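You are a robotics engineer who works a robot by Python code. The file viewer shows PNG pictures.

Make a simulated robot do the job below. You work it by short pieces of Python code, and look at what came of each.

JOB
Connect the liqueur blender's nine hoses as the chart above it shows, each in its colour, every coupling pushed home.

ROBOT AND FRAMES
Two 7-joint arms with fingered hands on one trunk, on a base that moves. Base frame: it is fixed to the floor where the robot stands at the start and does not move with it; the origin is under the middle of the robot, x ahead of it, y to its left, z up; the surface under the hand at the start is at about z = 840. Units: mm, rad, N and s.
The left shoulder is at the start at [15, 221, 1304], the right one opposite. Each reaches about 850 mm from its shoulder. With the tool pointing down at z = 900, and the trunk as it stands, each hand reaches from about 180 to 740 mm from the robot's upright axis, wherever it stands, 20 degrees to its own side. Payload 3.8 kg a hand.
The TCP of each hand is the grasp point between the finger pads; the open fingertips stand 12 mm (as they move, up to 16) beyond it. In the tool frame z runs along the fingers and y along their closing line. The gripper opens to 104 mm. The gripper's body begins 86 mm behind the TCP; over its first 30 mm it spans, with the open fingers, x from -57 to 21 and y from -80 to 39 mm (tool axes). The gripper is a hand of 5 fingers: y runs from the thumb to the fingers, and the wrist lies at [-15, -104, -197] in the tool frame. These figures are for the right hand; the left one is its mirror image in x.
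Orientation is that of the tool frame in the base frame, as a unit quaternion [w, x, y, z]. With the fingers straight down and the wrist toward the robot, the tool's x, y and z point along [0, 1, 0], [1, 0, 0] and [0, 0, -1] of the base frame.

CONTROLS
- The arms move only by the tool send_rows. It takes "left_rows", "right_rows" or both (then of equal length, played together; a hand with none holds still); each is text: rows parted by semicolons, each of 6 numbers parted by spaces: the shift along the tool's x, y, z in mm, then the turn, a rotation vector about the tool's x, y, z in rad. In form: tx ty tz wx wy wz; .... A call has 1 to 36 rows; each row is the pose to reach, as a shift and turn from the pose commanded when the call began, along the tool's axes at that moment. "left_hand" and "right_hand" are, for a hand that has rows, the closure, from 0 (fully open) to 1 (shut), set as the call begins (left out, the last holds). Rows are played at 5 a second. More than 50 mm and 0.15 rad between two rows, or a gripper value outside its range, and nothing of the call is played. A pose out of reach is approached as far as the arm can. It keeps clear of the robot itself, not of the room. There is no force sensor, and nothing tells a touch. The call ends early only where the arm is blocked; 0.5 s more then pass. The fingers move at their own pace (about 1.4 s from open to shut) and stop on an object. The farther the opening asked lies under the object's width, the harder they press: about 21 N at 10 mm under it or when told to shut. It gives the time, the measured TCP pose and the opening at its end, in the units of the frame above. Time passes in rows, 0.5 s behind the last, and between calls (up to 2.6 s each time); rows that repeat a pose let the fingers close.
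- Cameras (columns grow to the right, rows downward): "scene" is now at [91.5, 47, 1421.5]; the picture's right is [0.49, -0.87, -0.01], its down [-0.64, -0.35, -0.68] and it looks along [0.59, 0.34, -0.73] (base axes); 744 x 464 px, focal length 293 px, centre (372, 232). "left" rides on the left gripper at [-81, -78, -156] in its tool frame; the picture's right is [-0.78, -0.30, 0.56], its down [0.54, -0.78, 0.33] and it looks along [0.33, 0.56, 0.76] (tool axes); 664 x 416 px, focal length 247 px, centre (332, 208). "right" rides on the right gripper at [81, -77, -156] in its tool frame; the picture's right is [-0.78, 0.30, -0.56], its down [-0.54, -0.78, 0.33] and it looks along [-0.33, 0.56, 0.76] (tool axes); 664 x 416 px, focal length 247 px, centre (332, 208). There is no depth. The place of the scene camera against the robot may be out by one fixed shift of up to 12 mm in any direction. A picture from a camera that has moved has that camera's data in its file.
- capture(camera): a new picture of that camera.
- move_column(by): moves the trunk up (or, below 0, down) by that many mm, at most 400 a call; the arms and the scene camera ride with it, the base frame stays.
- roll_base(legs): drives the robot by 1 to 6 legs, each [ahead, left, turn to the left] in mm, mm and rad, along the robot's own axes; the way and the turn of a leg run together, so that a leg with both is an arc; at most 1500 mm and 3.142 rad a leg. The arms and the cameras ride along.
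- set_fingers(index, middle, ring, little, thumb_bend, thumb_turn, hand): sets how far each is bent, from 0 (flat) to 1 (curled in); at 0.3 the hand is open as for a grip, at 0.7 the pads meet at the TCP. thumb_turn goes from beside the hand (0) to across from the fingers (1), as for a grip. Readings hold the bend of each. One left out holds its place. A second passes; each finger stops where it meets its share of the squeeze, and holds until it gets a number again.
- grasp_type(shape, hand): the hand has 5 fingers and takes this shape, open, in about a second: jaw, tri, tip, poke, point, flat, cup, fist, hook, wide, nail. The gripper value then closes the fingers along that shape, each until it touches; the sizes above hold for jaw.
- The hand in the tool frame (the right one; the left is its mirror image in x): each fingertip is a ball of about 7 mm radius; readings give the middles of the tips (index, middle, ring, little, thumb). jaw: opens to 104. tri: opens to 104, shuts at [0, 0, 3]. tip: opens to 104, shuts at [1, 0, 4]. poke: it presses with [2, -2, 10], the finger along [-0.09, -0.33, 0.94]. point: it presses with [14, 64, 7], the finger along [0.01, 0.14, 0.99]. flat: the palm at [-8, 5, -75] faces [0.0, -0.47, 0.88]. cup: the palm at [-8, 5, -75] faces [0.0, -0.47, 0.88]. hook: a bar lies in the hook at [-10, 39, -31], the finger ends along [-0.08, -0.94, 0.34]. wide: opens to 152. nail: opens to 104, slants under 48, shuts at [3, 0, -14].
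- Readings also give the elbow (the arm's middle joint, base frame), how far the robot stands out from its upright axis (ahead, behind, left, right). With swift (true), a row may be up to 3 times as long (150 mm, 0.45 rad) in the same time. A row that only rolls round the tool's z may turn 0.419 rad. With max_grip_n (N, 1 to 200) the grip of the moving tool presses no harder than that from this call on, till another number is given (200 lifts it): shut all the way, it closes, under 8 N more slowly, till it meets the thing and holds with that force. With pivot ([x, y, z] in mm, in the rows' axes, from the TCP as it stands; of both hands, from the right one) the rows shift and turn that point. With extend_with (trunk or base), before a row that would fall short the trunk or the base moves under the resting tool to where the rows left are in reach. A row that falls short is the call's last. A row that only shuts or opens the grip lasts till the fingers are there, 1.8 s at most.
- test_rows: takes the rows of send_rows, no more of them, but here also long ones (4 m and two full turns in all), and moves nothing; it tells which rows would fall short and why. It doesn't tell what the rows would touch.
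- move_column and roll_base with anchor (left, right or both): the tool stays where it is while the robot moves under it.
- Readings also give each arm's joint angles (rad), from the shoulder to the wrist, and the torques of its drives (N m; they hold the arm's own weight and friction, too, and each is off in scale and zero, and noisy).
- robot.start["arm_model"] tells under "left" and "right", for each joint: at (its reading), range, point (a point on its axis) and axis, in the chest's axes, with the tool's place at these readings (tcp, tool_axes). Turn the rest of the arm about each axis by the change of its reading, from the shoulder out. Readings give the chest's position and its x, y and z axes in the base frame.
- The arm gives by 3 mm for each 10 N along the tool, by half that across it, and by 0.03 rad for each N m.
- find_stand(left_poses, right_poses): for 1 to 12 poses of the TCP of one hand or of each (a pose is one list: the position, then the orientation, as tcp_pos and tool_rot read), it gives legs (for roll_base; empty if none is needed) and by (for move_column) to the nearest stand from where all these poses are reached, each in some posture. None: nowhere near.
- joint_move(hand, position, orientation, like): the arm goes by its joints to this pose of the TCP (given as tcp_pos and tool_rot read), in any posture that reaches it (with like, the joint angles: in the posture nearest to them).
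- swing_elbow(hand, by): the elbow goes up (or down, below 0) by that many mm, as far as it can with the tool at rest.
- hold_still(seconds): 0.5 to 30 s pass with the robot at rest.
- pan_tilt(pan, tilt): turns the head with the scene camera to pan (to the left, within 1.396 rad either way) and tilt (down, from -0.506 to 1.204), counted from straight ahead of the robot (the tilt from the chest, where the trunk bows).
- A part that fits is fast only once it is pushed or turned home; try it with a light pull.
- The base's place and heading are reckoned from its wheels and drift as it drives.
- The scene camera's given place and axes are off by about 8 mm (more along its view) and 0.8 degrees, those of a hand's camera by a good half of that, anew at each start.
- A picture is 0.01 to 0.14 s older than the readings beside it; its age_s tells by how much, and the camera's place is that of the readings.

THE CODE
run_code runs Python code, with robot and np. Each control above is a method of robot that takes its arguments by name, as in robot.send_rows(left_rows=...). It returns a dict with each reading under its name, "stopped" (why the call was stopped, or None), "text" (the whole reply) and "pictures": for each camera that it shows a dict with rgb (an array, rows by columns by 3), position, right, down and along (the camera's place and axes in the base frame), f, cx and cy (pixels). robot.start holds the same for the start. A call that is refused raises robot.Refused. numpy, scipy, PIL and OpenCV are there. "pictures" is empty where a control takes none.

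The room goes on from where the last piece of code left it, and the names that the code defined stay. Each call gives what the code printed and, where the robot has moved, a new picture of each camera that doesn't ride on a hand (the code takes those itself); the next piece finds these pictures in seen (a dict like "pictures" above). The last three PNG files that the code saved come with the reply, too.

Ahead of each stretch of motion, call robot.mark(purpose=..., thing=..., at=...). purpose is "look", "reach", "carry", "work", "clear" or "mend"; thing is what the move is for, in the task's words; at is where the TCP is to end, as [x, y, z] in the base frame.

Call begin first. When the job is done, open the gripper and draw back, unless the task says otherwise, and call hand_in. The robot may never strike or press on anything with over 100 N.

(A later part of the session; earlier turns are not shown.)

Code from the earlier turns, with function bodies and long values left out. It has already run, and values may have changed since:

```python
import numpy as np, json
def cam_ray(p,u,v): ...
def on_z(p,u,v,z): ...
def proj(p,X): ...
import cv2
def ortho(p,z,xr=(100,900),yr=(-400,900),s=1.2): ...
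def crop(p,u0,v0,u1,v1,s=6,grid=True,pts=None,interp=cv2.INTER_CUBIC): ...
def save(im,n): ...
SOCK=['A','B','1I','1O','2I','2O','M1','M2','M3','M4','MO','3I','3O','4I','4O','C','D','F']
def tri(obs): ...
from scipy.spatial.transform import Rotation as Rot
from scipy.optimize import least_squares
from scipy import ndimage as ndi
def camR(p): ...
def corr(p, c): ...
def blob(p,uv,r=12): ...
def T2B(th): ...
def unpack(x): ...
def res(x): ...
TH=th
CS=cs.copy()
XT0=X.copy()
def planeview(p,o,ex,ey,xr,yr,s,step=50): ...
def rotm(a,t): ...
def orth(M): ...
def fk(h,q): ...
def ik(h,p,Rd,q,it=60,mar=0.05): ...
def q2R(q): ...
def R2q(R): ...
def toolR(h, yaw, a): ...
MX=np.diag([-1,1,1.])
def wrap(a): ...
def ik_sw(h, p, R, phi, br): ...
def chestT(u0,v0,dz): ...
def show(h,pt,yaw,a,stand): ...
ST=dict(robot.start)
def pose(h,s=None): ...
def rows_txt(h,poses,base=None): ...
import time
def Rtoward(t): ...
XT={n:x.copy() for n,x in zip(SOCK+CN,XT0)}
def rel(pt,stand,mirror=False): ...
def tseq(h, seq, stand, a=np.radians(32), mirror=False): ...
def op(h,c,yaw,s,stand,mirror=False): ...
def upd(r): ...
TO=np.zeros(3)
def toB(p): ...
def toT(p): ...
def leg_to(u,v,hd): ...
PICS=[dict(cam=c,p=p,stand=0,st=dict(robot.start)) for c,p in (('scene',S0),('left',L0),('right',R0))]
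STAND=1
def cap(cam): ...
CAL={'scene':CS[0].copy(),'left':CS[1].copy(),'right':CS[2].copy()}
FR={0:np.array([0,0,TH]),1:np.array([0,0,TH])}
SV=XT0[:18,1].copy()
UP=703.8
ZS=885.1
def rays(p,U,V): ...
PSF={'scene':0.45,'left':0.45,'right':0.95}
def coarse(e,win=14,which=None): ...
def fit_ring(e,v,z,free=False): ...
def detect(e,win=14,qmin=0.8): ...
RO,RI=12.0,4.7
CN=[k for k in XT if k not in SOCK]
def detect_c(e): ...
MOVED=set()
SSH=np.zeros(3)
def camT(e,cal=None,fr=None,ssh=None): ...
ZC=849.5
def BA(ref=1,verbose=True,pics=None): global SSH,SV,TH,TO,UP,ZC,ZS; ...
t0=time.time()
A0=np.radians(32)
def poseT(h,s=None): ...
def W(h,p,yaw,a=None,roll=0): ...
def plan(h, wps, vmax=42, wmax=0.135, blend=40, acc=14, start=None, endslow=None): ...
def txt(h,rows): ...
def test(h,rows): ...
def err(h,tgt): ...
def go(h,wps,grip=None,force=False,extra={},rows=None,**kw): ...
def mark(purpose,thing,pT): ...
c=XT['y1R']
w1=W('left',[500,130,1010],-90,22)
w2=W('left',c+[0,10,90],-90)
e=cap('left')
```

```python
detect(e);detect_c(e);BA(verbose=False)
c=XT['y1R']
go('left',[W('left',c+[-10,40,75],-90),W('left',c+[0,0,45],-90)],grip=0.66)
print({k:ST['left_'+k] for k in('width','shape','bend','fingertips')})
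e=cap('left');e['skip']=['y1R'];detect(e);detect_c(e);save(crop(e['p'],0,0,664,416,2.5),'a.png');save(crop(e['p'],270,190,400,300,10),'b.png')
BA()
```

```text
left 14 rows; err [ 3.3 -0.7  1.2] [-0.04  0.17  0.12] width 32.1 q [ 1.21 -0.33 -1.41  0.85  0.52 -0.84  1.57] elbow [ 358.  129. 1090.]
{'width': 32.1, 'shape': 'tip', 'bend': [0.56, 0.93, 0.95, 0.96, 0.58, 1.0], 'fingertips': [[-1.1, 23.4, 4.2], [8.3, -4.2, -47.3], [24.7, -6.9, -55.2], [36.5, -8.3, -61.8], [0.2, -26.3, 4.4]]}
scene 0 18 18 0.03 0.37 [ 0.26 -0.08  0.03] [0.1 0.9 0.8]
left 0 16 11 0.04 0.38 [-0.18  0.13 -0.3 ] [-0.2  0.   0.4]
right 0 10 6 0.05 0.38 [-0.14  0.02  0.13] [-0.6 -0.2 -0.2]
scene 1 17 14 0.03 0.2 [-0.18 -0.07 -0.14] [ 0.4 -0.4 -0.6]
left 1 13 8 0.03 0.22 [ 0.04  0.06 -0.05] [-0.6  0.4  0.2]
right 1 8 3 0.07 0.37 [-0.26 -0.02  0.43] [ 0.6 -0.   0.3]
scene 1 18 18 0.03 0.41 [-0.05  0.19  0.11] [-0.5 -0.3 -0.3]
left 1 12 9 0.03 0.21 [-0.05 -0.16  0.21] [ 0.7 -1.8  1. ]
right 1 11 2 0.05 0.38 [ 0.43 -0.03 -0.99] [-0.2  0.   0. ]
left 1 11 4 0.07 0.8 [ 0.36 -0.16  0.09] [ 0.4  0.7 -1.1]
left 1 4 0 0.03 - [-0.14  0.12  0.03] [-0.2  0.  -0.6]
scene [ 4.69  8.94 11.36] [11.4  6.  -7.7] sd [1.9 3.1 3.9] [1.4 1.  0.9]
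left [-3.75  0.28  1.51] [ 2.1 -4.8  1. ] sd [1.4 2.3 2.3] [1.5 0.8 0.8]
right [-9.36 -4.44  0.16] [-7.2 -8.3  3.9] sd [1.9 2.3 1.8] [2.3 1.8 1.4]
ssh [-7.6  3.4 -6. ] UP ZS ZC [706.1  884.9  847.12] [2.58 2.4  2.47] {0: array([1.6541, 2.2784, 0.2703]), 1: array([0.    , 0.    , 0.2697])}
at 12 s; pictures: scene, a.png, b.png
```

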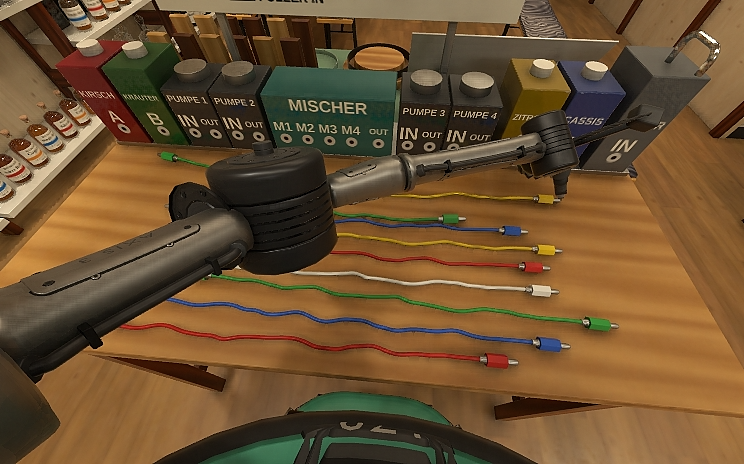

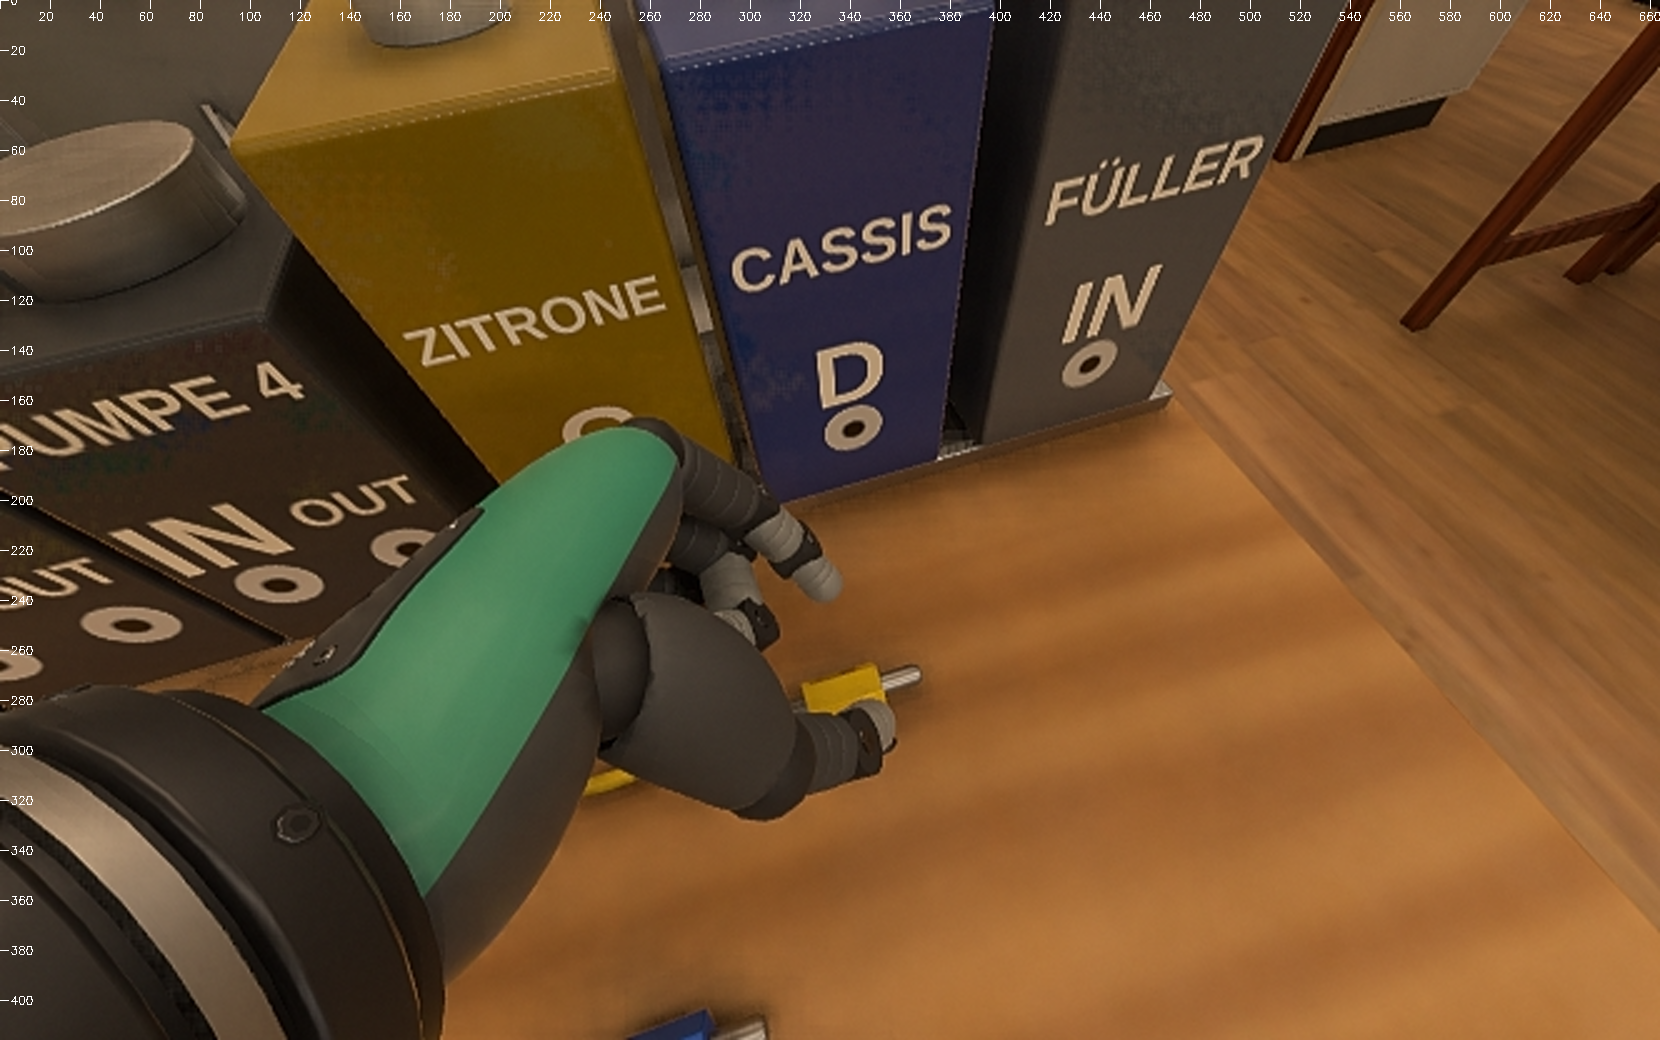

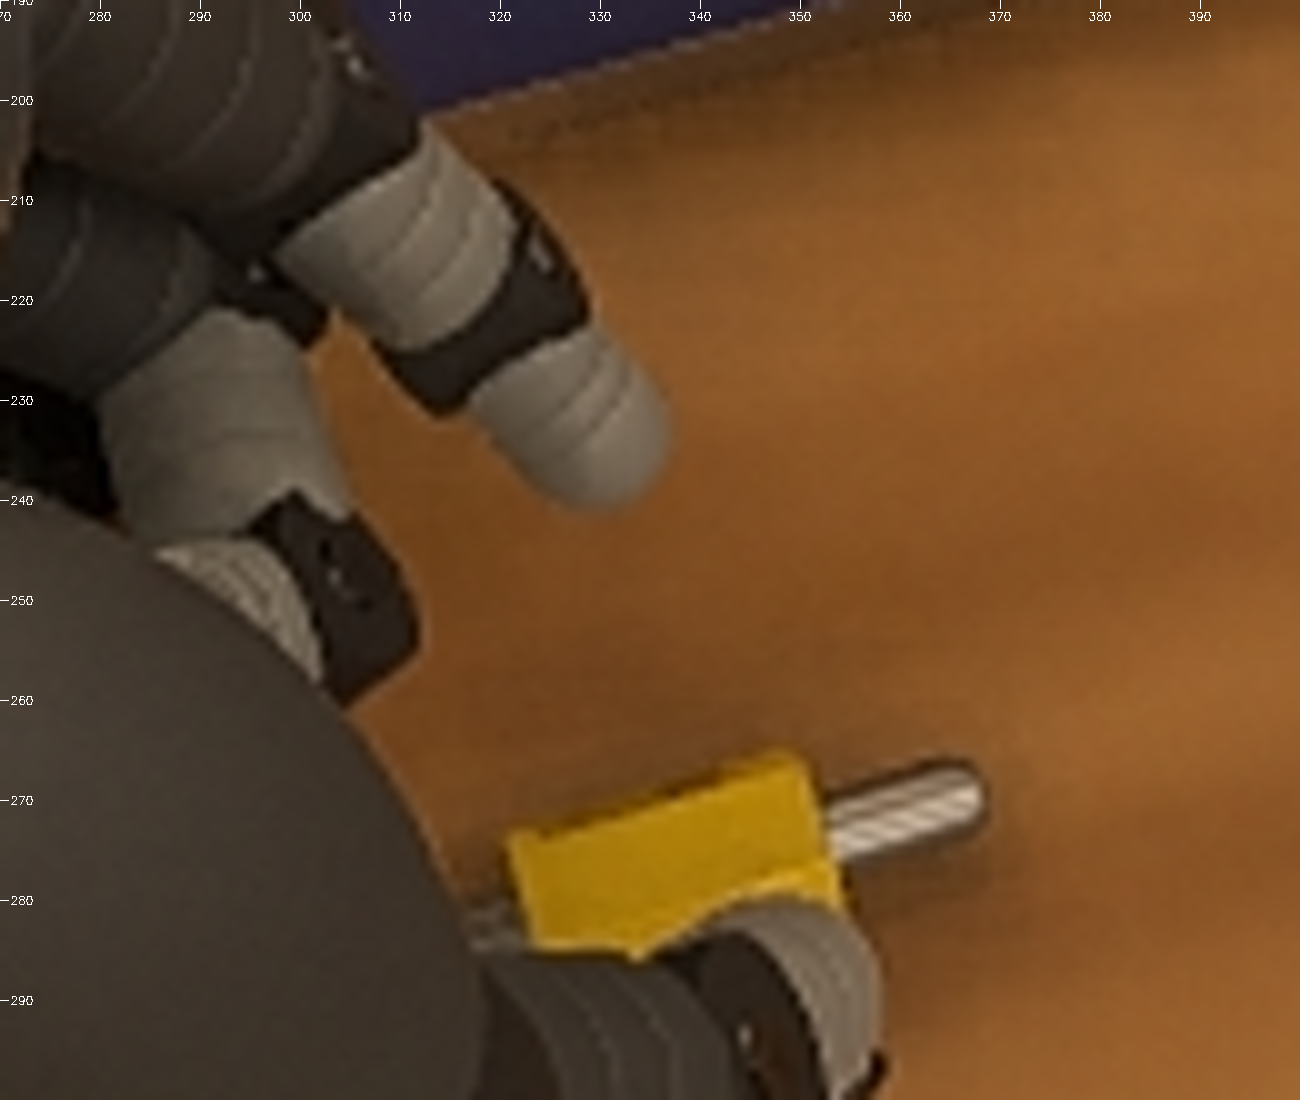

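```python
from scipy.spatial import ConvexHull
DIM=dict(Lb=30.,Rc=10.,Lp=15.,rp=3.5)
def cframe(yaw,pitch,roll):
    return T2B(yaw)@rotm([0,-1,0],pitch)@rotm([1,0,0],roll)
def cpts_local(D,cam_l,pin=True,n=7):
    # silhouette samples in the coupling frame, as functions of the dimensions: (coefs for Lb,Rc,Lp,rp), tangent, kind
    an=np.arange(6)*np.pi/3;ring=np.stack([np.zeros(6),np.cos(an),np.sin(an)],1);ex=np.array([1.,0,0]);out=[]
    fn=[np.array([0,np.cos(a+np.pi/6),np.sin(a+np.pi/6)]) for a in an];vis=[(cam_l@f)>D['Rc']*.866 for f in fn]
    def add(cL,cR,cP,cr,t,kind): out.append((np.stack([cL,cR,cP,cr]),t,kind))
    z=np.zeros(3)
    for i in range(6):
        if vis[i]!=vis[i-1]:
            for s in np.linspace(-.42,.42,n+3):add(ex*s,ring[i],z,z,ex,'side')
    for sg in(1,-1):
        ev=sg*cam_l[0]>D['Lb']/2
        for i in range(6):
            if vis[i]!=ev:
                a,b=ring[i],ring[(i+1)%6]
                for s in(.2,.5,.8):add(ex*sg*.5,a+(b-a)*s,z,z,b-a,'front' if sg>0 else 'rear')
    if pin:
        vd=cam_l-ex*(D['Lb']/2+D['Lp']-D['rp']);vd/=np.linalg.norm(vd);nn=np.cross(ex,vd);nn/=np.linalg.norm(nn);ff=np.cross(vd,nn)
        for sg in(1,-1):
            for s in np.linspace(.35,1,5):add(ex*.5,z,ex*s,-ex*s+sg*nn,ex,'pin')
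        for a in np.linspace(-1.2,1.2,7):add(ex*.5,z,ex,-ex+np.cos(a)*ff+np.sin(a)*nn,-np.sin(a)*ff+np.cos(a)*nn,'tip')
    return out
def dvec(D): return np.array([D['Lb'],D['Rc'],D['Lp'],D['rp']])
def samples(p,c,Rm,D,pin=True,mask=None):
    cl=Rm.T@(p['position']-c);S=cpts_local(D,cl,pin);Cf=np.array([s[0] for s in S]);T=np.array([s[1] for s in S]);kind=np.array([s[2] for s in S])
    Xl=np.einsum('k,nkj->nj',dvec(D),Cf);X=c+Xl@Rm.T;uv=proj(p,X);t=proj(p,X+.01*T@Rm.T)-uv;t/=np.linalg.norm(t,axis=1,keepdims=True)+1e-12;nr=np.stack([t[:,1],-t[:,0]],1)
    ctr=np.where(np.isin(kind,['pin','tip'])[:,None],proj(p,c+Rm[:,0]*(D['Lb']/2+D['Lp']*.6)),proj(p,c));nr*=np.sign(np.sum(nr*(uv-ctr),1))[:,None]
    ok=np.ones(len(S),bool);sc=p['f']/((c-p['position'])@p['along'])
    an=np.arange(6)*np.pi/3;Vv=np.array([[sx*D['Lb']/2,D['Rc']*np.cos(a),D['Rc']*np.sin(a)] for sx in(1,-1) for a in an]);hull=cv2.convexHull(proj(p,c+Vv@Rm.T).astype(np.float32))
    def segd(q,a,b):
        s=np.clip((q-a)@(b-a)/((b-a)@(b-a)),0,1);return np.linalg.norm(q-a-s*(b-a))
    a1,b1,a2,b2=[proj(p,c+Rm[:,0]*s) for s in(D['Lb']/2,D['Lb']/2+D['Lp'],-D['Lb']/2,-D['Lb']/2-15)]
    H,Wd=p['rgb'].shape[:2]
    for i in range(len(S)):
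        q=uv[i]
        if not(4<q[0]<Wd-4 and 4<q[1]<H-4):ok[i]=False;continue
        if kind[i] in('pin','tip'):ok[i]=cv2.pointPolygonTest(hull,(float(q[0]),float(q[1])),True)<-1.2
        elif kind[i]=='front' and cl[0]>0:ok[i]=segd(q,a1,b1)>D['rp']*sc+.8
        elif kind[i]=='rear':ok[i]=segd(q,a2,b2)>5.5*sc+.8
        if mask is not None and mask[int(q[1]),int(q[0])]:ok[i]=False
    return Cf[ok],uv[ok],nr[ok],kind[ok]
def edges(p,uv,nr,rng):
    s=np.arange(-rng-.75,rng+.76,.25);Q=uv[:,None]+s[None,:,None]*nr[:,None];t=np.stack([-nr[:,1],nr[:,0]],1);im=p['rgb'].astype(np.float32)
    pr=sum(cv2.remap(im,(Q[...,0]+k*t[:,None,0]-.5).astype(np.float32),(Q[...,1]+k*t[:,None,1]-.5).astype(np.float32),cv2.INTER_CUBIC) for k in(-.6,0,.6))/3
    lum=pr.mean(2,keepdims=True);ft=np.concatenate([lum*.5,200*pr/(pr.sum(2,keepdims=True)+40)*3],2)
    g=np.linalg.norm(ft[:,4:]-ft[:,:-4],axis=2);ss=s[2:-2];gw=g*np.exp(-ss**2/(2*(rng*.9)**2));k=np.clip(gw.argmax(1),1,len(ss)-2);i=np.arange(len(uv))
    for _ in range(3):k=np.clip(k+(g[i,k+1]>g[i,k])*1-((g[i,k-1]>g[i,k])&(g[i,k+1]<=g[i,k]))*1,1,len(ss)-2)
    den=g[i,k-1]-2*g[i,k]+g[i,k+1];off=ss[k]+.25*np.clip(.5*(g[i,k-1]-g[i,k+1])/np.where(abs(den)<1e-6,-1,den),-1,1)
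    return uv+off[:,None]*nr,np.clip(g[i,k]/25,0,1)
def fit_cpl(ps,x0,sd,dims=False,pin=True,masks=None,rngs=(3,2,1.5,1.2,1.2),xinit=None,extra=None):
    # x: centre(3), yaw, pitch, roll
    x=np.array(x0 if xinit is None else xinit,float);D=dict(DIM);dv=dvec(D);masks=masks or [None]*len(ps)
    for rng in rngs:
        ob=[]
        for p,m in zip(ps,masks):
            Cf,uv,nr,kind=samples(p,x[:3],cframe(*x[3:]),D,pin,m)
            if len(uv):q,w=edges(p,uv,nr,rng);ob.append((p,Cf,q,nr,w,kind))
        def rs(y):
            Rm=cframe(*y[3:6]);d=y[6:] if dims else dv
            r=[np.sum((proj(p,y[:3]+np.einsum('k,nkj->nj',d,Cf)@Rm.T)-q)*nr,1)*w/.3 for p,Cf,q,nr,w,kind in ob]
            rs.n=sum(len(a) for a in r);r=np.concatenate(r);r=np.sign(r)*np.sqrt(np.log1p((r/1.5)**2))*1.5
            return np.concatenate([r,(y[:6]-x0)/sd]+([(y[6:]-dvec(DIM))/3] if dims else [])+([extra(y)] if extra else []))
        s=least_squares(rs,np.r_[x,dv] if dims else x,x_scale='jac',max_nfev=20);x=s.x[:6]
        if dims:dv=s.x[6:];D=dict(zip(['Lb','Rc','Lp','rp'],dv))
    return dict(x=x,D=D,rms=.3*np.sqrt(np.mean(s.fun[:rs.n]**2)),n=rs.n,cov=np.linalg.pinv(s.jac.T@s.jac),ob=ob,cost=s.cost)
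def overlay(p,x,D=None,r=40,s=8,ob=None,pts=None):
    D=D or DIM;c=x[:3];Rm=cframe(*x[3:]);q=proj(p,c+Rm[:,0]*7);u0,v0=int(max(0,q[0]-r)),int(max(0,q[1]-r));im=crop(p,u0,v0,u0+2*r,v0+2*r,s,pts=pts)
    Cf,uv,nr,kind=samples(p,c,Rm,D)
    for a in uv:cv2.circle(im,(int((a[0]-u0)*s),int((a[1]-v0)*s)),2,(255,0,255),-1)
    if ob is not None:
        for a in ob[2]:cv2.circle(im,(int((a[0]-u0)*s),int((a[1]-v0)*s)),1,(0,255,255),-1)
    o=np.zeros((2*r*s,2*r*s,3),np.uint8);o[:im.shape[0],:im.shape[1]]=im;return o
pS=camT(PICS[6]);pL1=camT(PICS[9]);pL2=camT(PICS[10])
ims=[]
for k in ('g1R','b1R','y1R'):
    ps=[pS,pL1,camT(PICS[3])]
    f=fit_cpl(ps,np.r_[XT[k],-np.pi/2,0,0],np.array([3,3,3,.15,.02,.3]),dims=True);print(k,f['x'].round(2),{a:round(b,2) for a,b in f['D'].items()},round(f['rms'],2),f['n'])
    ims.append(np.concatenate([overlay(p,f['x'],f['D'],25,8,o) for p,o in zip(ps,f['ob'])]+[overlay(pL2,f['x'],f['D'],40,5)],1))
for k in ('r2R','b2R','g2R','r2L','b2L','g2L'):
    ps=[pS,camT(PICS[3]),camT(PICS[0])]+([camT(PICS[7])] if k[-1]=='L' else [])
    f=fit_cpl(ps,np.r_[XT[k],np.pi/2*(1 if k[-1]=='L' else -1),0,0],np.array([3,3,3,.15,.02,.3]),dims=True);print(k,f['x'].round(2),{a:round(b,2) for a,b in f['D'].items()},round(f['rms'],2),f['n'])
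save(np.concatenate(ims,0),'a.png')
```

```text
g1R [549.32 -85.68 843.51  -1.5   -0.02  -0.12] {'Lb': np.float64(26.37), 'Rc': np.float64(9.43), 'Lp': np.float64(15.88), 'rp': np.float64(-0.05)} 0.34 148
b1R [ 531.16 -195.33  844.16   -1.54   -0.04   -0.04] {'Lb': np.float64(28.13), 'Rc': np.float64(8.88), 'Lp': np.float64(16.47), 'rp': np.float64(2.07)} 0.27 139
y1R [ 613.68 -273.97  847.86   -1.59   -0.      0.09] {'Lb': np.float64(27.73), 'Rc': np.float64(9.2), 'Lp': np.float64(16.15), 'rp': np.float64(2.15)} 0.28 139
r2R [ 302.25 -133.8   842.29   -1.57    0.01    0.07] {'Lb': np.float64(27.73), 'Rc': np.float64(9.14), 'Lp': np.float64(16.35), 'rp': np.float64(2.6)} 0.22 99
b2R [ 330.95 -212.69  843.79   -1.6     0.01    0.01] {'Lb': np.float64(26.12), 'Rc': np.float64(8.94), 'Lp': np.float64(16.03), 'rp': np.float64(2.21)} 0.22 96
g2R [ 367.74 -292.6   844.35   -1.6     0.01    0.12] {'Lb': np.float64(28.47), 'Rc': np.float64(8.81), 'Lp': np.float64(15.48), 'rp': np.float64(2.18)} 0.21 93
r2L [302.99 500.17 845.06   1.55   0.     0.09] {'Lb': np.float64(27.52), 'Rc': np.float64(8.94), 'Lp': np.float64(15.1), 'rp': np.float64(2.0)} 0.33 181
b2L [348.99 421.29 844.93   1.53  -0.02  -0.03] {'Lb': np.float64(26.76), 'Rc': np.float64(8.59), 'Lp': np.float64(15.36), 'rp': np.float64(2.02)} 0.3 185
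g2L [394.01 339.58 845.29   1.52   0.02  -0.12] {'Lb': np.float64(27.0), 'Rc': np.float64(8.74), 'Lp': np.float64(15.75), 'rp': np.float64(2.1)} 0.28 184
at 12 s; pictures: a.png
```

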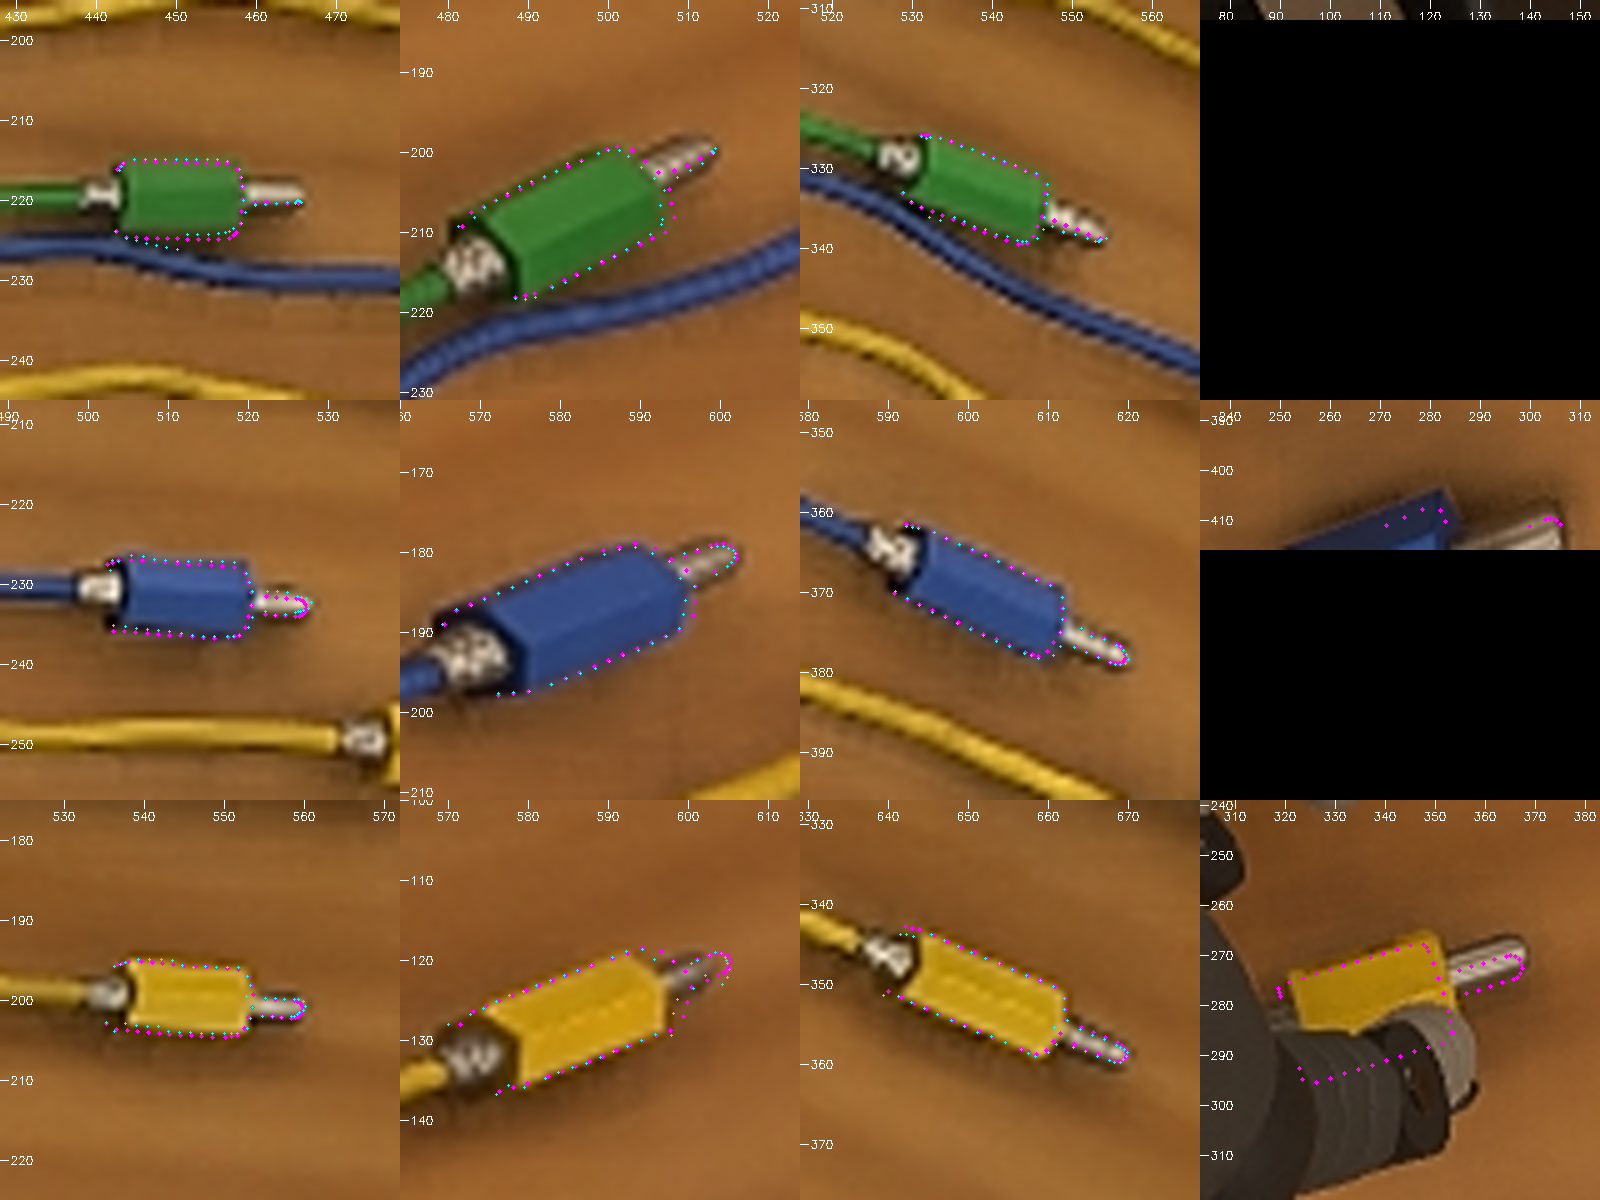

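```python
DIM.update(Lb=28.,Rc=9.2,Lp=15.5,rp=3.0)
def camTool(e,cal=True):
    h=e['cam'];P,R=pose(h,e['st']);q=corr(e['p'],CAL[h] if cal else np.zeros(6));q['position']=R.T@(q['position']-P)
    for k in('right','down','along'):q[k]=R.T@q[k]
    return q
for e in PICS:
    if e['cam']!='scene':
        q=camTool(e,False);print(e['cam'],q['position'].round(2),q['right'].round(4),q['along'].round(4))
ims=[]
for i in (7,9,10,8):
    e=PICS[i];q=camTool(e,False);tips=np.array(e['st'][e['cam']+'_fingertips'])[[0,4]];uv=proj(q,tips);uv2=proj(camTool(e),tips);col=[]
    for t,a,b in zip(tips,uv,uv2):
        u0,v0=int(a[0]-20),int(a[1]-20);im=crop(e['p'],u0,v0,u0+40,v0+40,10);rr=7*q['f']/((t-q['position'])@q['along'])
        cv2.circle(im,(int((a[0]-u0)*10),int((a[1]-v0)*10)),int(rr*10),(0,255,255),1);cv2.circle(im,(int((b[0]-u0)*10),int((b[1]-v0)*10)),int(rr*10),(255,0,255),1);col.append(im)
    ims.append(np.concatenate(col,0));print(uv.round(1),uv2.round(1))
save(np.concatenate(ims,1),'a.png')
for e in PICS:
    if e['cam']!='scene':
        h=e['cam'];s=e['st'];P,R,_,_=fk(h,s[h+'_joint angles']);A=orth(np.array(s['chest axes']).T);P2,R2=pose(h,s)
        print(h,(A@P+s['chest position']-P2).round(1),(Rot.from_matrix(A@R@R2.T).as_rotvec()*1000).round(1))
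```

```text
left [ -81.85  -76.72 -155.45] [-0.7744 -0.2948  0.5599] [0.3365 0.5575 0.7589]
right [  81.3  -77.1 -156.8] [-0.7764  0.2957 -0.5566] [-0.3337  0.5562  0.7611]
left [ -82.12  -77.07 -156.7 ] [-0.7767 -0.2959  0.556 ] [0.3333 0.556  0.7615]
right [  80.96  -75.55 -156.78] [-0.777   0.2947 -0.5563] [-0.3348  0.5549  0.7616]
left [ -82.89  -77.29 -155.8 ] [-0.7774 -0.2957  0.5552] [0.3333 0.5549 0.7622]
right [  81.85  -76.71 -154.88] [-0.7758  0.2943 -0.5581] [-0.3363  0.5555  0.7605]
left [ -83.38  -77.9  -156.61] [-0.7754 -0.2958  0.558 ] [0.3353 0.5558 0.7607]
left [ -82.62  -76.88 -154.01] [-0.7759 -0.2973  0.5565] [0.3327 0.5566 0.7612]
[[319.  196.3]
 [359.5 337. ]] [[324.3 196.5]
 [367.1 338.5]]
[[324.3 227.2]
 [346.  292.3]] [[330.  227.5]
 [352.7 293.2]]
[[325.9 230.5]
 [344.4 289. ]] [[331.7 230.9]
 [351.1 289.9]]
[[344.2 194.8]
 [302.8 334.9]] [[356.8 197.8]
 [320.1 339.7]]
left [0.4 1.  0.3] [ 2.  -2.8  1.2]
right [-0.1 -0.6  0.7] [ 0.5  1.1 -1.1]
left [-0.7  0.3  0. ] [ 0.4 -0.2  1.3]
right [ 0.5  0.  -1.3] [ 0.9 -0.4 -2.1]
left [1.5 0.2 0.2] [-0.6 -0.4  1.9]
right [0.3 0.5 0.9] [-2.3 -1.8 -1.2]
left [-0.8 -0.6  1.7] [2.6 0.2 1.1]
left [ 0.7 -2.2 -0.9] [ 1.3 -1.  -0.2]
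at 12 s; pictures: a.png
```

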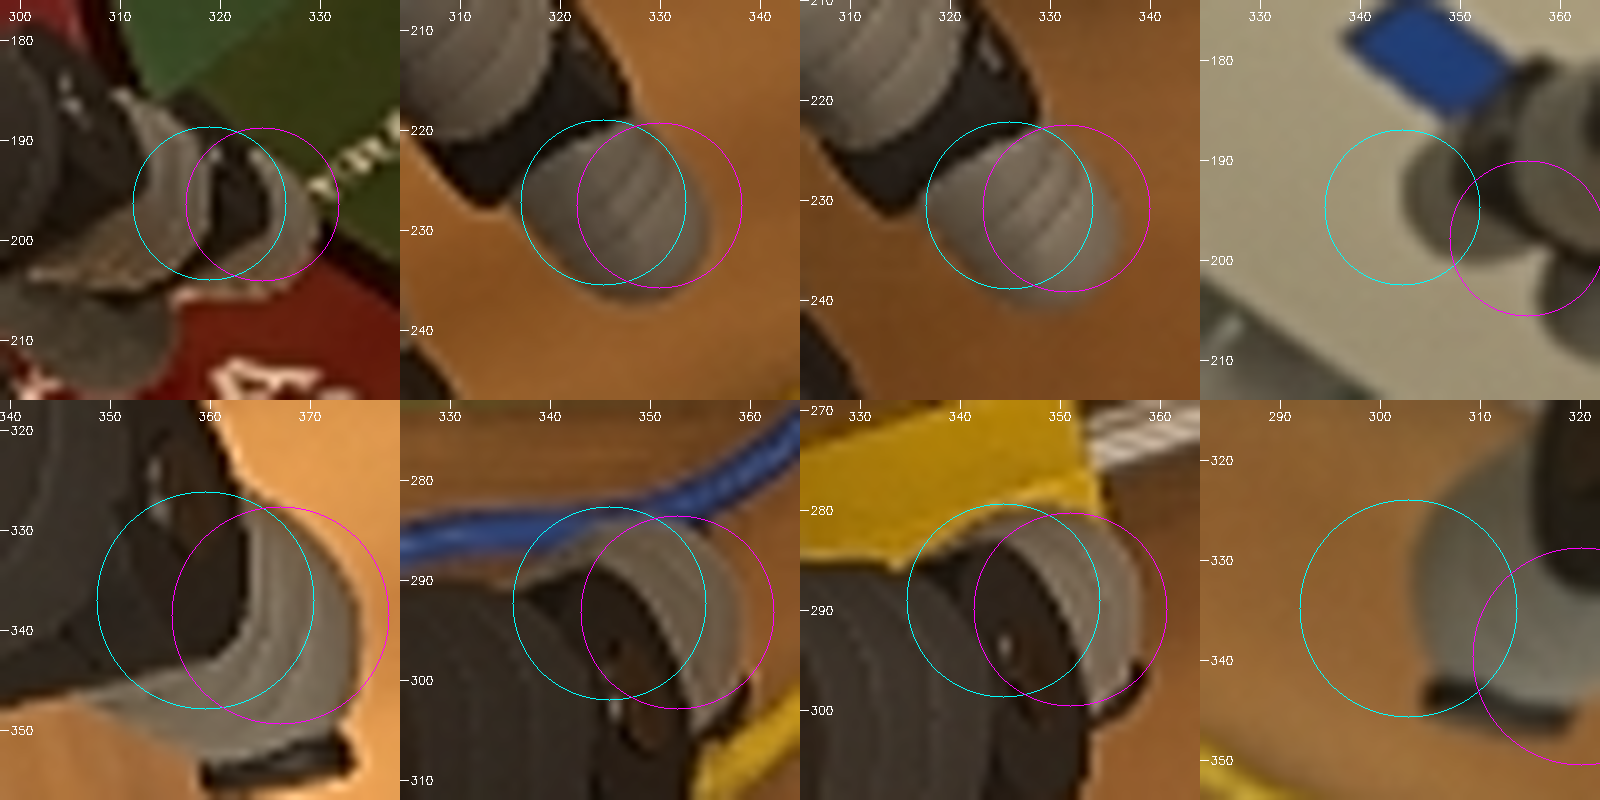

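```python
MNT={'left':(np.array([-81.8,-77.,-156.]),None),'right':(np.array([81.8,-77.,-156.]),None)}
_r=np.array([-0.7765,-0.2955,0.5565]);_a=np.array([0.3343,0.556,0.761]);ML=orth(np.stack([_r,np.cross(_a,_r),_a],1))
MNT['left']=(MNT['left'][0],ML);MNT['right']=(MNT['right'][0],MX@ML@MX)
def fkB(h,s):
    P,R,_,_=fk(h,s[h+'_joint angles']);A=orth(np.array(s['chest axes']).T);return A@P+s['chest position'],A@R
def bestpose(h,s=None,p=None):
    s=s or ST;L=[pose(h,s),fkB(h,s)];w=[1,.7]
    if p is not None:
        R=camR(p)@MNT[h][1].T;L.append((p['position']-R@MNT[h][0],R));w.append(1)
    return np.average([l[0] for l in L],0,w),Rot.from_matrix([l[1] for l in L]).mean(w).as_matrix()
def setcam(p,pos,M):
    q=dict(p);q['position']=pos;q['right'],q['down'],q['along']=M[:,0],M[:,1],M[:,2];return q
def prep(e):
    if 'raw' not in e:e['raw']=e['p']
    h=e['cam']
    if h!='scene':
        P,R=bestpose(h,e['st'],e['raw']);e['tool']=(P,R);e['p']=setcam(e['raw'],P+R@MNT[h][0],R@MNT[h][1])
    return e
def cap(cam):
    p=robot.capture(camera=cam)['pictures'][cam]
    e=prep(dict(cam=cam,p=p,stand=STAND,st=dict(ST)));PICS.append(e);return e
for e in PICS:prep(e)
def camTool(e,cal=None):
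    h=e['cam'];return corr(setcam(e['p'],*MNT[h]),(cal or CAL)[h])
def tipsof(e): return np.array(e['st'][e['cam']+'_fingertips'])[[0,4]]
TIPOBS=[('left',tipsof(PICS[9]),[(327.2,230),(350,293)]),('left',tipsof(PICS[10]),[(329.5,233.8),(348.7,288.8)]),('left',tipsof(PICS[7]),[(322.5,199),(364.5,339)]),('right',tipsof(PICS[8]),[(351.5,193),(313.7,335)])]
CY={k:(np.pi/2 if k[-1]=='L' else -np.pi/2) for k in CN};CY['g1L']=np.radians(75)
def detect_c(e,keys=None):
    p=camT(e);e['cpl']={};e['cyaw']={};H,W_=p['rgb'].shape[:2]
    for k in keys or CN:
        if k in e.get('skip',()) or k in MOVED: continue
        q=proj(p,XT[k])
        if (XT[k]-p['position'])@p['along']<50 or not(15<q[0]<W_-15 and 15<q[1]<H-15):continue
        c=p['rgb'][int(q[1]),int(q[0])].astype(float);c=c/np.linalg.norm(c)
        ref={'g':[.35,.88,.3],'y':[.79,.6,.12],'b':[.3,.45,.84],'r':[.96,.22,.17],'w':[.63,.58,.52]}[k[0]]
        if np.linalg.norm(c-ref)>0.2 or p['rgb'][int(q[1]),int(q[0])].max()<90:continue
        f=fit_cpl([p],np.r_[XT[k],CY[k],0,0],np.array([4,4,.01,.15,.005,.005]),pin=False,rngs=(3.5,2,1.2))
        if f['rms']<0.4:e['cpl'][k]=proj(p,f['x'][:3]);e['cyaw'][k]=f['x'][3]
    e['csig']=0.25
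def BA(ref=1,verbose=True,pics=None):
    global SV,UP,ZS,ZC,SSH,TH,TO
    pics=[e for e in (pics or PICS) if e.get('sock') or e.get('cpl')]
    stands=sorted({e['stand'] for e in pics}-{ref});cams=['scene','left','right']
    n=len(pics)
    def un(x):
        cal={c:x[6*i:6*i+6] for i,c in enumerate(cams)};ssh=x[18:21];up,zs,zc,th=x[21:25];sv=x[25:43];k=43
        cc=x[k:k+2*len(CN)].reshape(-1,2);k+=2*len(CN);fr=dict(FR);fr[ref]=np.array([FR[ref][0],FR[ref][1],th])
        for s in stands:fr[s]=x[k:k+3];k+=3
        return cal,ssh,up,zs,zc,sv,cc,fr,x[k:].reshape(n,6)
    sig=np.array([[4,4,8,.008,.008,.008],[3,3,4,.005,.005,.005],[3,3,4,.005,.005,.005]])
    sp=np.array([[.7]*3+[.0015]*3 if e['cam']=='scene' else [.5]*3+[.001]*3 for e in pics])
    cc0=np.array([XT[k][:2] for k in CN])
    def rs(x,detail=False):
        cal,ssh,up,zs,zc,sv,cc,fr,dp=un(x);r=[]
        for e,d in zip(pics,dp):
            cl={e['cam']:cal[e['cam']]+d};p=camT(e,cl,fr,ssh);a=np.zeros(0);b=np.zeros(0)
            if e.get('sock'):
                ii=list(e['sock']);a=(proj(p,np.stack([np.full(len(ii),up),sv[ii],np.full(len(ii),zs)],1))-np.array([e['sock'][i] for i in ii])).ravel()/0.07
            if e.get('cpl'):
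                ii=[CN.index(k) for k in e['cpl']];b=(proj(p,np.c_[cc[ii],np.full(len(ii),zc)])-np.array(list(e['cpl'].values()))).ravel()/0.25
            r+=[a,b]
            if detail:print(e['cam'],e['stand'],len(a)//2,len(b)//2,round(0.07*np.sqrt(np.mean(a**2)),2) if len(a) else '-',round(0.25*np.sqrt(np.mean(b**2)),2) if len(b) else '-',d[:3].round(2),(d[3:]*1000).round(1))
        for h,t,uv in TIPOBS:
            q=corr(setcam(dict(f=246.8,cx=332.,cy=208.),*MNT[h]),cal[h]);a=(proj(q,t)-uv).ravel();r.append(a/1.2)
            if detail:print('tips',h,a.round(1))
        r+=[(x[:18].reshape(3,6)/sig).ravel(),ssh/5,(dp/sp).ravel(),(cc-cc0).ravel()/300]
        return np.concatenate(r)
    x0=np.r_[np.concatenate([CAL[c] for c in cams]),SSH,UP,ZS,ZC,FR[ref][2],SV,cc0.ravel(),np.ravel([FR[s] for s in stands]),np.zeros(6*n)]
    s=least_squares(rs,x0,x_scale='jac',max_nfev=4);s=least_squares(rs,s.x,loss='soft_l1',f_scale=2,x_scale='jac',max_nfev=15)
    cal,SSH,UP,ZS,ZC,SV,cc,fr,dp=un(s.x);CAL.update(cal);FR.update(fr)
    for e,d in zip(pics,dp):e['dp']=d
    for k,c in zip(CN,cc):XT[k]=np.r_[c,ZC]
    for k,v in zip(SOCK,SV):XT[k]=np.array([UP,v,ZS])
    TH=FR[STAND][2];TO=np.r_[FR[STAND][:2],0]
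    if verbose:
        if verbose>1 or verbose is True:rs(s.x,True)
        sd=np.sqrt(np.diag(np.linalg.pinv(s.jac.T@s.jac)))
        for i,c in enumerate(cams):print(c,CAL[c][:3].round(2),(CAL[c][3:]*1000).round(1),'sd',sd[6*i:6*i+3].round(1),(sd[6*i+3:6*i+6]*1000).round(1))
        print('ssh',SSH.round(1),'UP ZS ZC',np.round([UP,ZS,ZC],2),sd[21:24].round(2),{k:v.round(4) for k,v in FR.items()})
def camT(e,cal=None,fr=None,ssh=None):
    c=cal[e['cam']] if cal else CAL[e['cam']]+e.get('dp',0);f=(fr or FR)[e['stand']]
    q=corr(e['p'],c);Rm=T2B(f[2]).T
    if e['cam']=='scene': q['position']=q['position']+T2B(e['st']['robot x, y, heading'][2])@(SSH if ssh is None else ssh)
    q['position']=Rm@(q['position']-[f[0],f[1],0])
    for k in('right','down','along'):q[k]=Rm@q[k]
    return q
t0=time.time();BA(verbose=False)
for e in PICS:detect_c(e)
BA();print(time.time()-t0,SV.round(1))
for k in CN:print(k,XT[k].round(1),np.round(np.degrees(np.median([e['cyaw'][k] for e in PICS if k in e['cyaw']] or [0])),1),end='; ')
```

```text
scene 0 18 18 0.02 0.2 [ 0.72 -0.   -0.37] [0.3 0.7 0.1]
left 0 16 11 0.03 0.27 [-0.53 -0.05  0.06] [-0.1 -0.2  0.4]
right 0 10 6 0.04 0.16 [-0.    0.18 -0.24] [-0.3  0.1 -0.8]
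scene 1 17 15 0.02 0.16 [-0.51 -0.45  0.55] [ 0.5 -1.1  0.5]
left 1 13 8 0.03 0.21 [-0.02  0.07 -0.07] [-0.2  0.5 -0.4]
right 1 8 2 0.05 0.21 [-0.4  -0.11  0.57] [ 0.8 -0.5  0.5]
scene 1 18 18 0.02 0.16 [-0.02  0.64 -0.11] [-0.6  0.6 -0.9]
left 1 12 9 0.02 0.16 [ 0.15 -0.36  0.16] [-0.1 -0.7  0.6]
right 1 11 2 0.04 0.13 [-0.09  0.01 -0.62] [-0.7 -0.1  0.4]
left 1 11 4 0.06 1.35 [ 0.72 -0.15 -0.22] [ 0.7 -0.1 -0.7]
left 1 4 0 0.01 - [-0.05  0.01  0.24] [ 0.1  0.4 -0. ]
tips left [ 0.1 -0.4 -0.7  1.9]
tips left [ 0.7 -1.1  0.   1.8]
tips left [-0.  -0.2 -0.8  0.1]
tips right [ 0.7  2.3  0.8 -2. ]
scene [5.76 6.17 7.54] [ 4.3  5.9 -7.2] sd [2.3 3.  3.6] [1.5 1.2 1.2]
left [-0.75 -1.66 -1.86] [ 2.8 -4.2  0.2] sd [0.4 0.6 1.1] [1.5 0.8 0.9]
right [-6.35 -0.89 -2.19] [-4.2 -5.5  3.3] sd [0.7 0.8 1. ] [1.7 1.3 1.3]
ssh [-5.   2.2 -3.7] UP ZS ZC [704.52 889.14 849.34] [0.76 1.29 1.37] {0: array([0.6287, 0.3501, 0.2725]), 1: array([0.    , 0.    , 0.2712])}
15.318551063537598 [ 621.5  531.5  459.4  413.2  364.2  318.1  258.   210.9  163.8  116.7   59.7   -1.3  -47.5  -96.6 -142.4 -224.6 -314.6 -419.8]
g1L [668.3 523.  849.3] 80.6; y1L [577.2 348.9 849.3] 86.6; b1L [530.3 432.5 849.3] 87.9; y2L [493.4 382.8 849.3] 89.8; r1L [456.7 411.6 849.3] 90.3; wL [417.7 409.7 849.3] 89.6; g2L [394.6 335.4 849.3] 87.3; b2L [349.7 416.7 849.3] 89.7; g1R [547.7 -87.9 849.3] -82.6; y1R [ 614.6 -280.4  849.3] -90.1; b1R [ 530.2 -198.2  849.3] -89.1; y2R [ 493.6 -250.7  849.3] -88.1; r1R [ 456.7 -220.   849.3] -89.1; wR [ 414.3 -223.5  849.3] -90.3; g2R [ 366.8 -296.9  849.3] -92.6; b2R [ 330.  -215.5  849.3] -92.4; r2R [ 300.9 -137.   849.3] -90.8; r2L [303.9 496.  849.3] 89.6;
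at 12 s; pictures: none, as the robot has not moved
```

```python
for e in PICS[9:]:detect_c(e)
e=PICS[9];p=camT(e);print({k:(q-proj(p,XT[k])).round(1) for k,q in e['cpl'].items()})
def graymask(p,grow=2,satmax=0.42):
    im=cv2.GaussianBlur(p['rgb'].astype(np.float32),(0,0),.7);sat=(im.max(2)-im.min(2))/(im.max(2)+8)
    m=ndi.binary_opening(sat<satmax,cv2.getStructuringElement(cv2.MORPH_ELLIPSE,(11,11)))
    return ndi.binary_dilation(m,iterations=grow)
e=PICS[10];p=camT(e);m=graymask(p)
f=fit_cpl([p],np.r_[XT['y1R'],-np.pi/2,0,0],np.array([3,3,.01,.15,.01,.05]),masks=[m],dims=True);print(f['x'].round(2),f['D'],f['rms'],f['n'])
save(np.concatenate([overlay(p,f['x'],f['D'],40,10,f['ob'][0]),overlay(p,np.r_[XT['y1R'],-np.pi/2,0,0],None,40,10)],1),'a.png')
P,R=e['tool'];print(toT(P))
```

```text
{'g1R': array([-0.4,  0.1]), 'y1R': array([-1.5,  0.6]), 'b1R': array([-0.8,  0.4]), 'y2R': array([2.2, 0. ])}
[ 616.94 -280.06  849.34   -1.65    0.     -0.02] {'Lb': np.float64(29.75493617306408), 'Rc': np.float64(7.47890127273868), 'Lp': np.float64(14.85320389181517), 'rp': np.float64(2.644969588607782)} 0.28149604092506453 45
[ 616.25199459 -280.13572949  895.1401671 ]
at 12 s; pictures: a.png
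```

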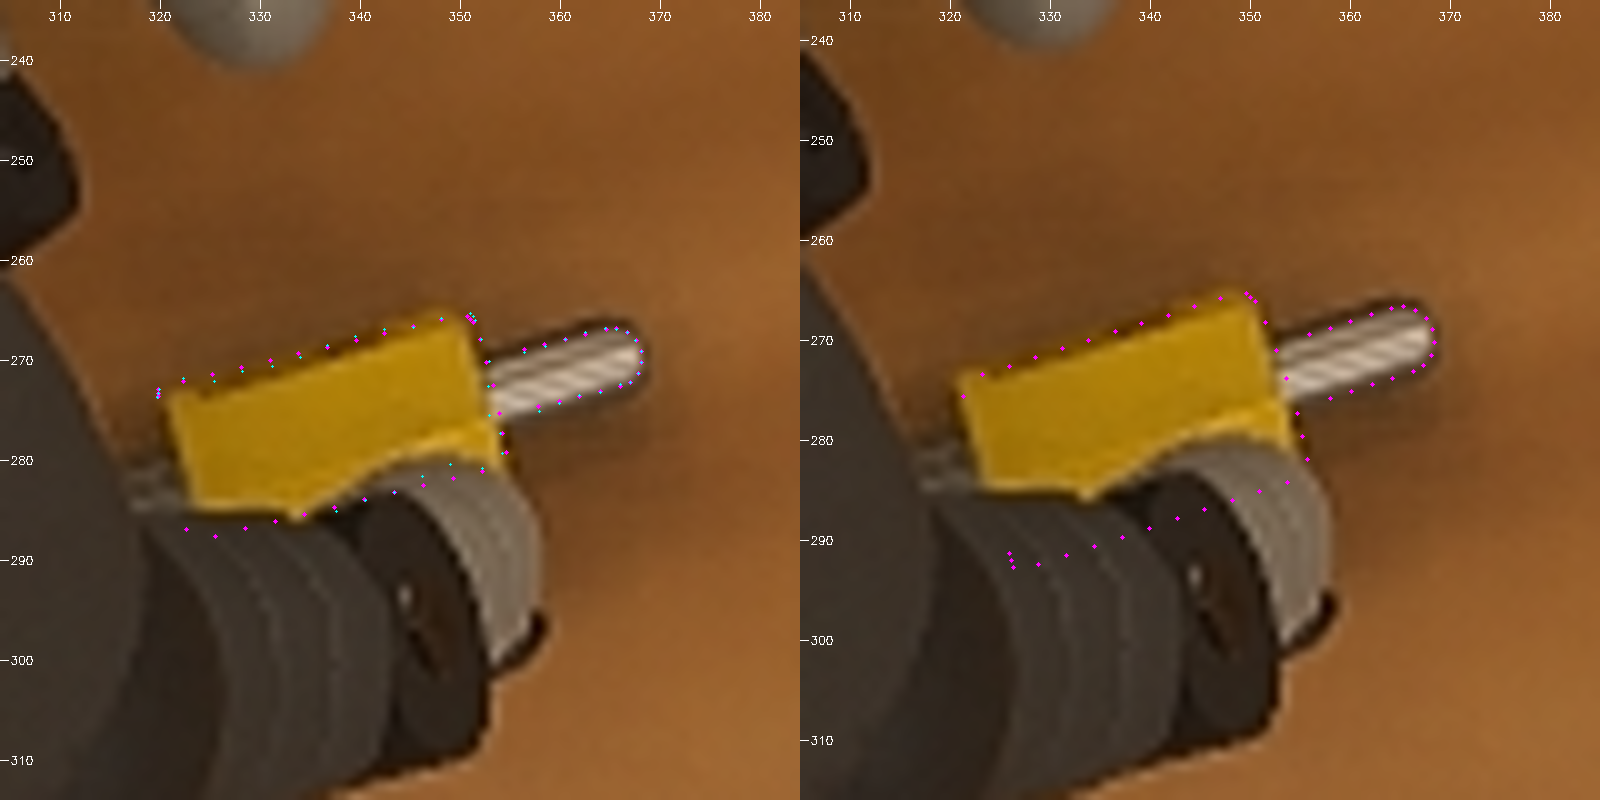

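```python
DIM.update(Lb=28.,Rc=9.2,Lp=16.,rp=3.5)
PICS[9]['cpl']={};BA(verbose=1)
LAST={}
def poseT(h,s=None):
    if s is None:
        for e in PICS[::-1]:
            if e['cam']==h:
                if e['st']['clock']==ST['clock']: return toolT(e)
                break
    p,R=bestpose(h,s);return toT(p),T2B(TH).T@R
def toolT(e):
    # tool pose in the table frame that goes with the corrected camera pose of this picture
    p=camT(e);q=camTool(e);R=camR(p)@camR(q).T;return p['position']-R@q['position'],R
PINCH={'left':np.array([0,-1.,4.]),'right':np.array([0,-1.,4.])}
def WP(h,c,yaw,a=None,roll=0):
    p,R=W(h,c,yaw,a,roll);return p-R@PINCH[h],R
def grip(h,g,**kw):
    r=upd(robot.send_rows(**{h+'_rows':'0 0 0 0 0 0',h+'_hand':float(g)},**kw));print('width',ST[h+'_width'],'tips',ST[h+'_fingertips'][0],ST[h+'_fingertips'][4],ST[h+'_bend']);return r
c=XT['y1R'];print(c,poseT('left')[0])
g=WP('left',c+[0,0,-0.3],-90)
go('left',[(g[0]+[0,0,15],g[1]),g],vmax=16,acc=6,blend=10)
e=cap('left');p=camT(e);a1=overlay(p,np.r_[c,-np.pi/2,0,0],None,45,9);print('pinch-c',(poseT('left')[0]+poseT('left')[1]@PINCH['left']-c).round(1),ST['left_joint torques'])
save(a1,'a.png')
```

```text
scene [5.48 6.56 7.58] [ 5.3  5.8 -7.9] sd [2.3 3.  3.7] [1.5 1.2 1.2]
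left [-0.85 -1.96 -1.86] [ 1.6 -3.8 -0.2] sd [0.4 0.6 1.1] [1.5 0.8 0.9]
right [-6.47 -0.49 -2.19] [-3.3 -5.5  2.9] sd [0.7 0.9 1. ] [1.7 1.3 1.3]
ssh [-5.3  1.7 -4.1] UP ZS ZC [704.48 888.96 848.8 ] [0.77 1.31 1.4 ] {0: array([0.66  , 0.3309, 0.2733]), 1: array([0.    , 0.    , 0.2719])}
[ 614.66051738 -280.73045016  848.8024535 ] [ 616.23264493 -280.65177089  894.8895385 ]
left 6 rows; err [-0.6  2.5  1.8] [ 0.03 -0.39 -0.05] width 32.1 q [ 1.18 -0.34 -1.51  0.78  0.51 -0.74  1.64] elbow [ 349.  124. 1079.]
pinch-c [-0.7  1.9  0.8] [15.94, -4.62, 3.58, 4.36, -0.73, 0.46, -0.19]
at 14 s; pictures: scene, a.png
```

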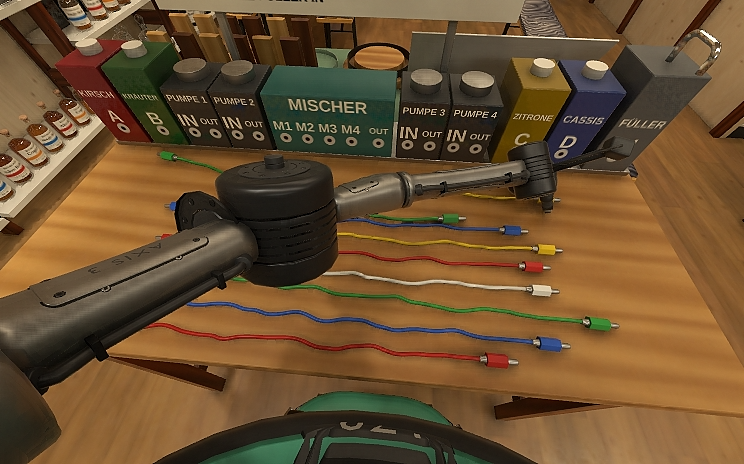

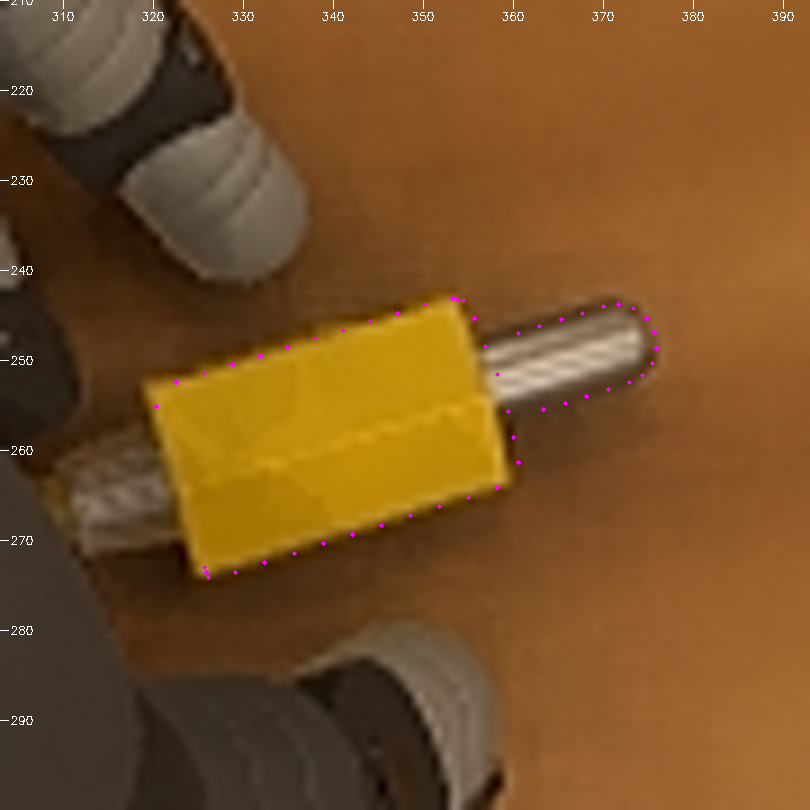

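```python
e_pre=PICS[-1]
grip('left',1.0)
e=cap('left');p=camT(e);a2=overlay(p,np.r_[c,-np.pi/2,0,0],None,45,9);print('pinch-c',(poseT('left')[0]+poseT('left')[1]@PINCH['left']-c).round(1),ST['left_joint torques'])
save(np.concatenate([a1,a2],1),'a.png')
```

```text
width 15.1 tips [-1.2, 12.9, 3.7] [0.5, -13.8, 3.0] [0.65, 0.97, 0.99, 1.0, 0.64, 1.0]
pinch-c [-0.8  2.   0.8] [16.5, -3.87, 3.77, 4.81, -0.69, 0.36, -0.2]
at 15 s; pictures: scene, a.png
```

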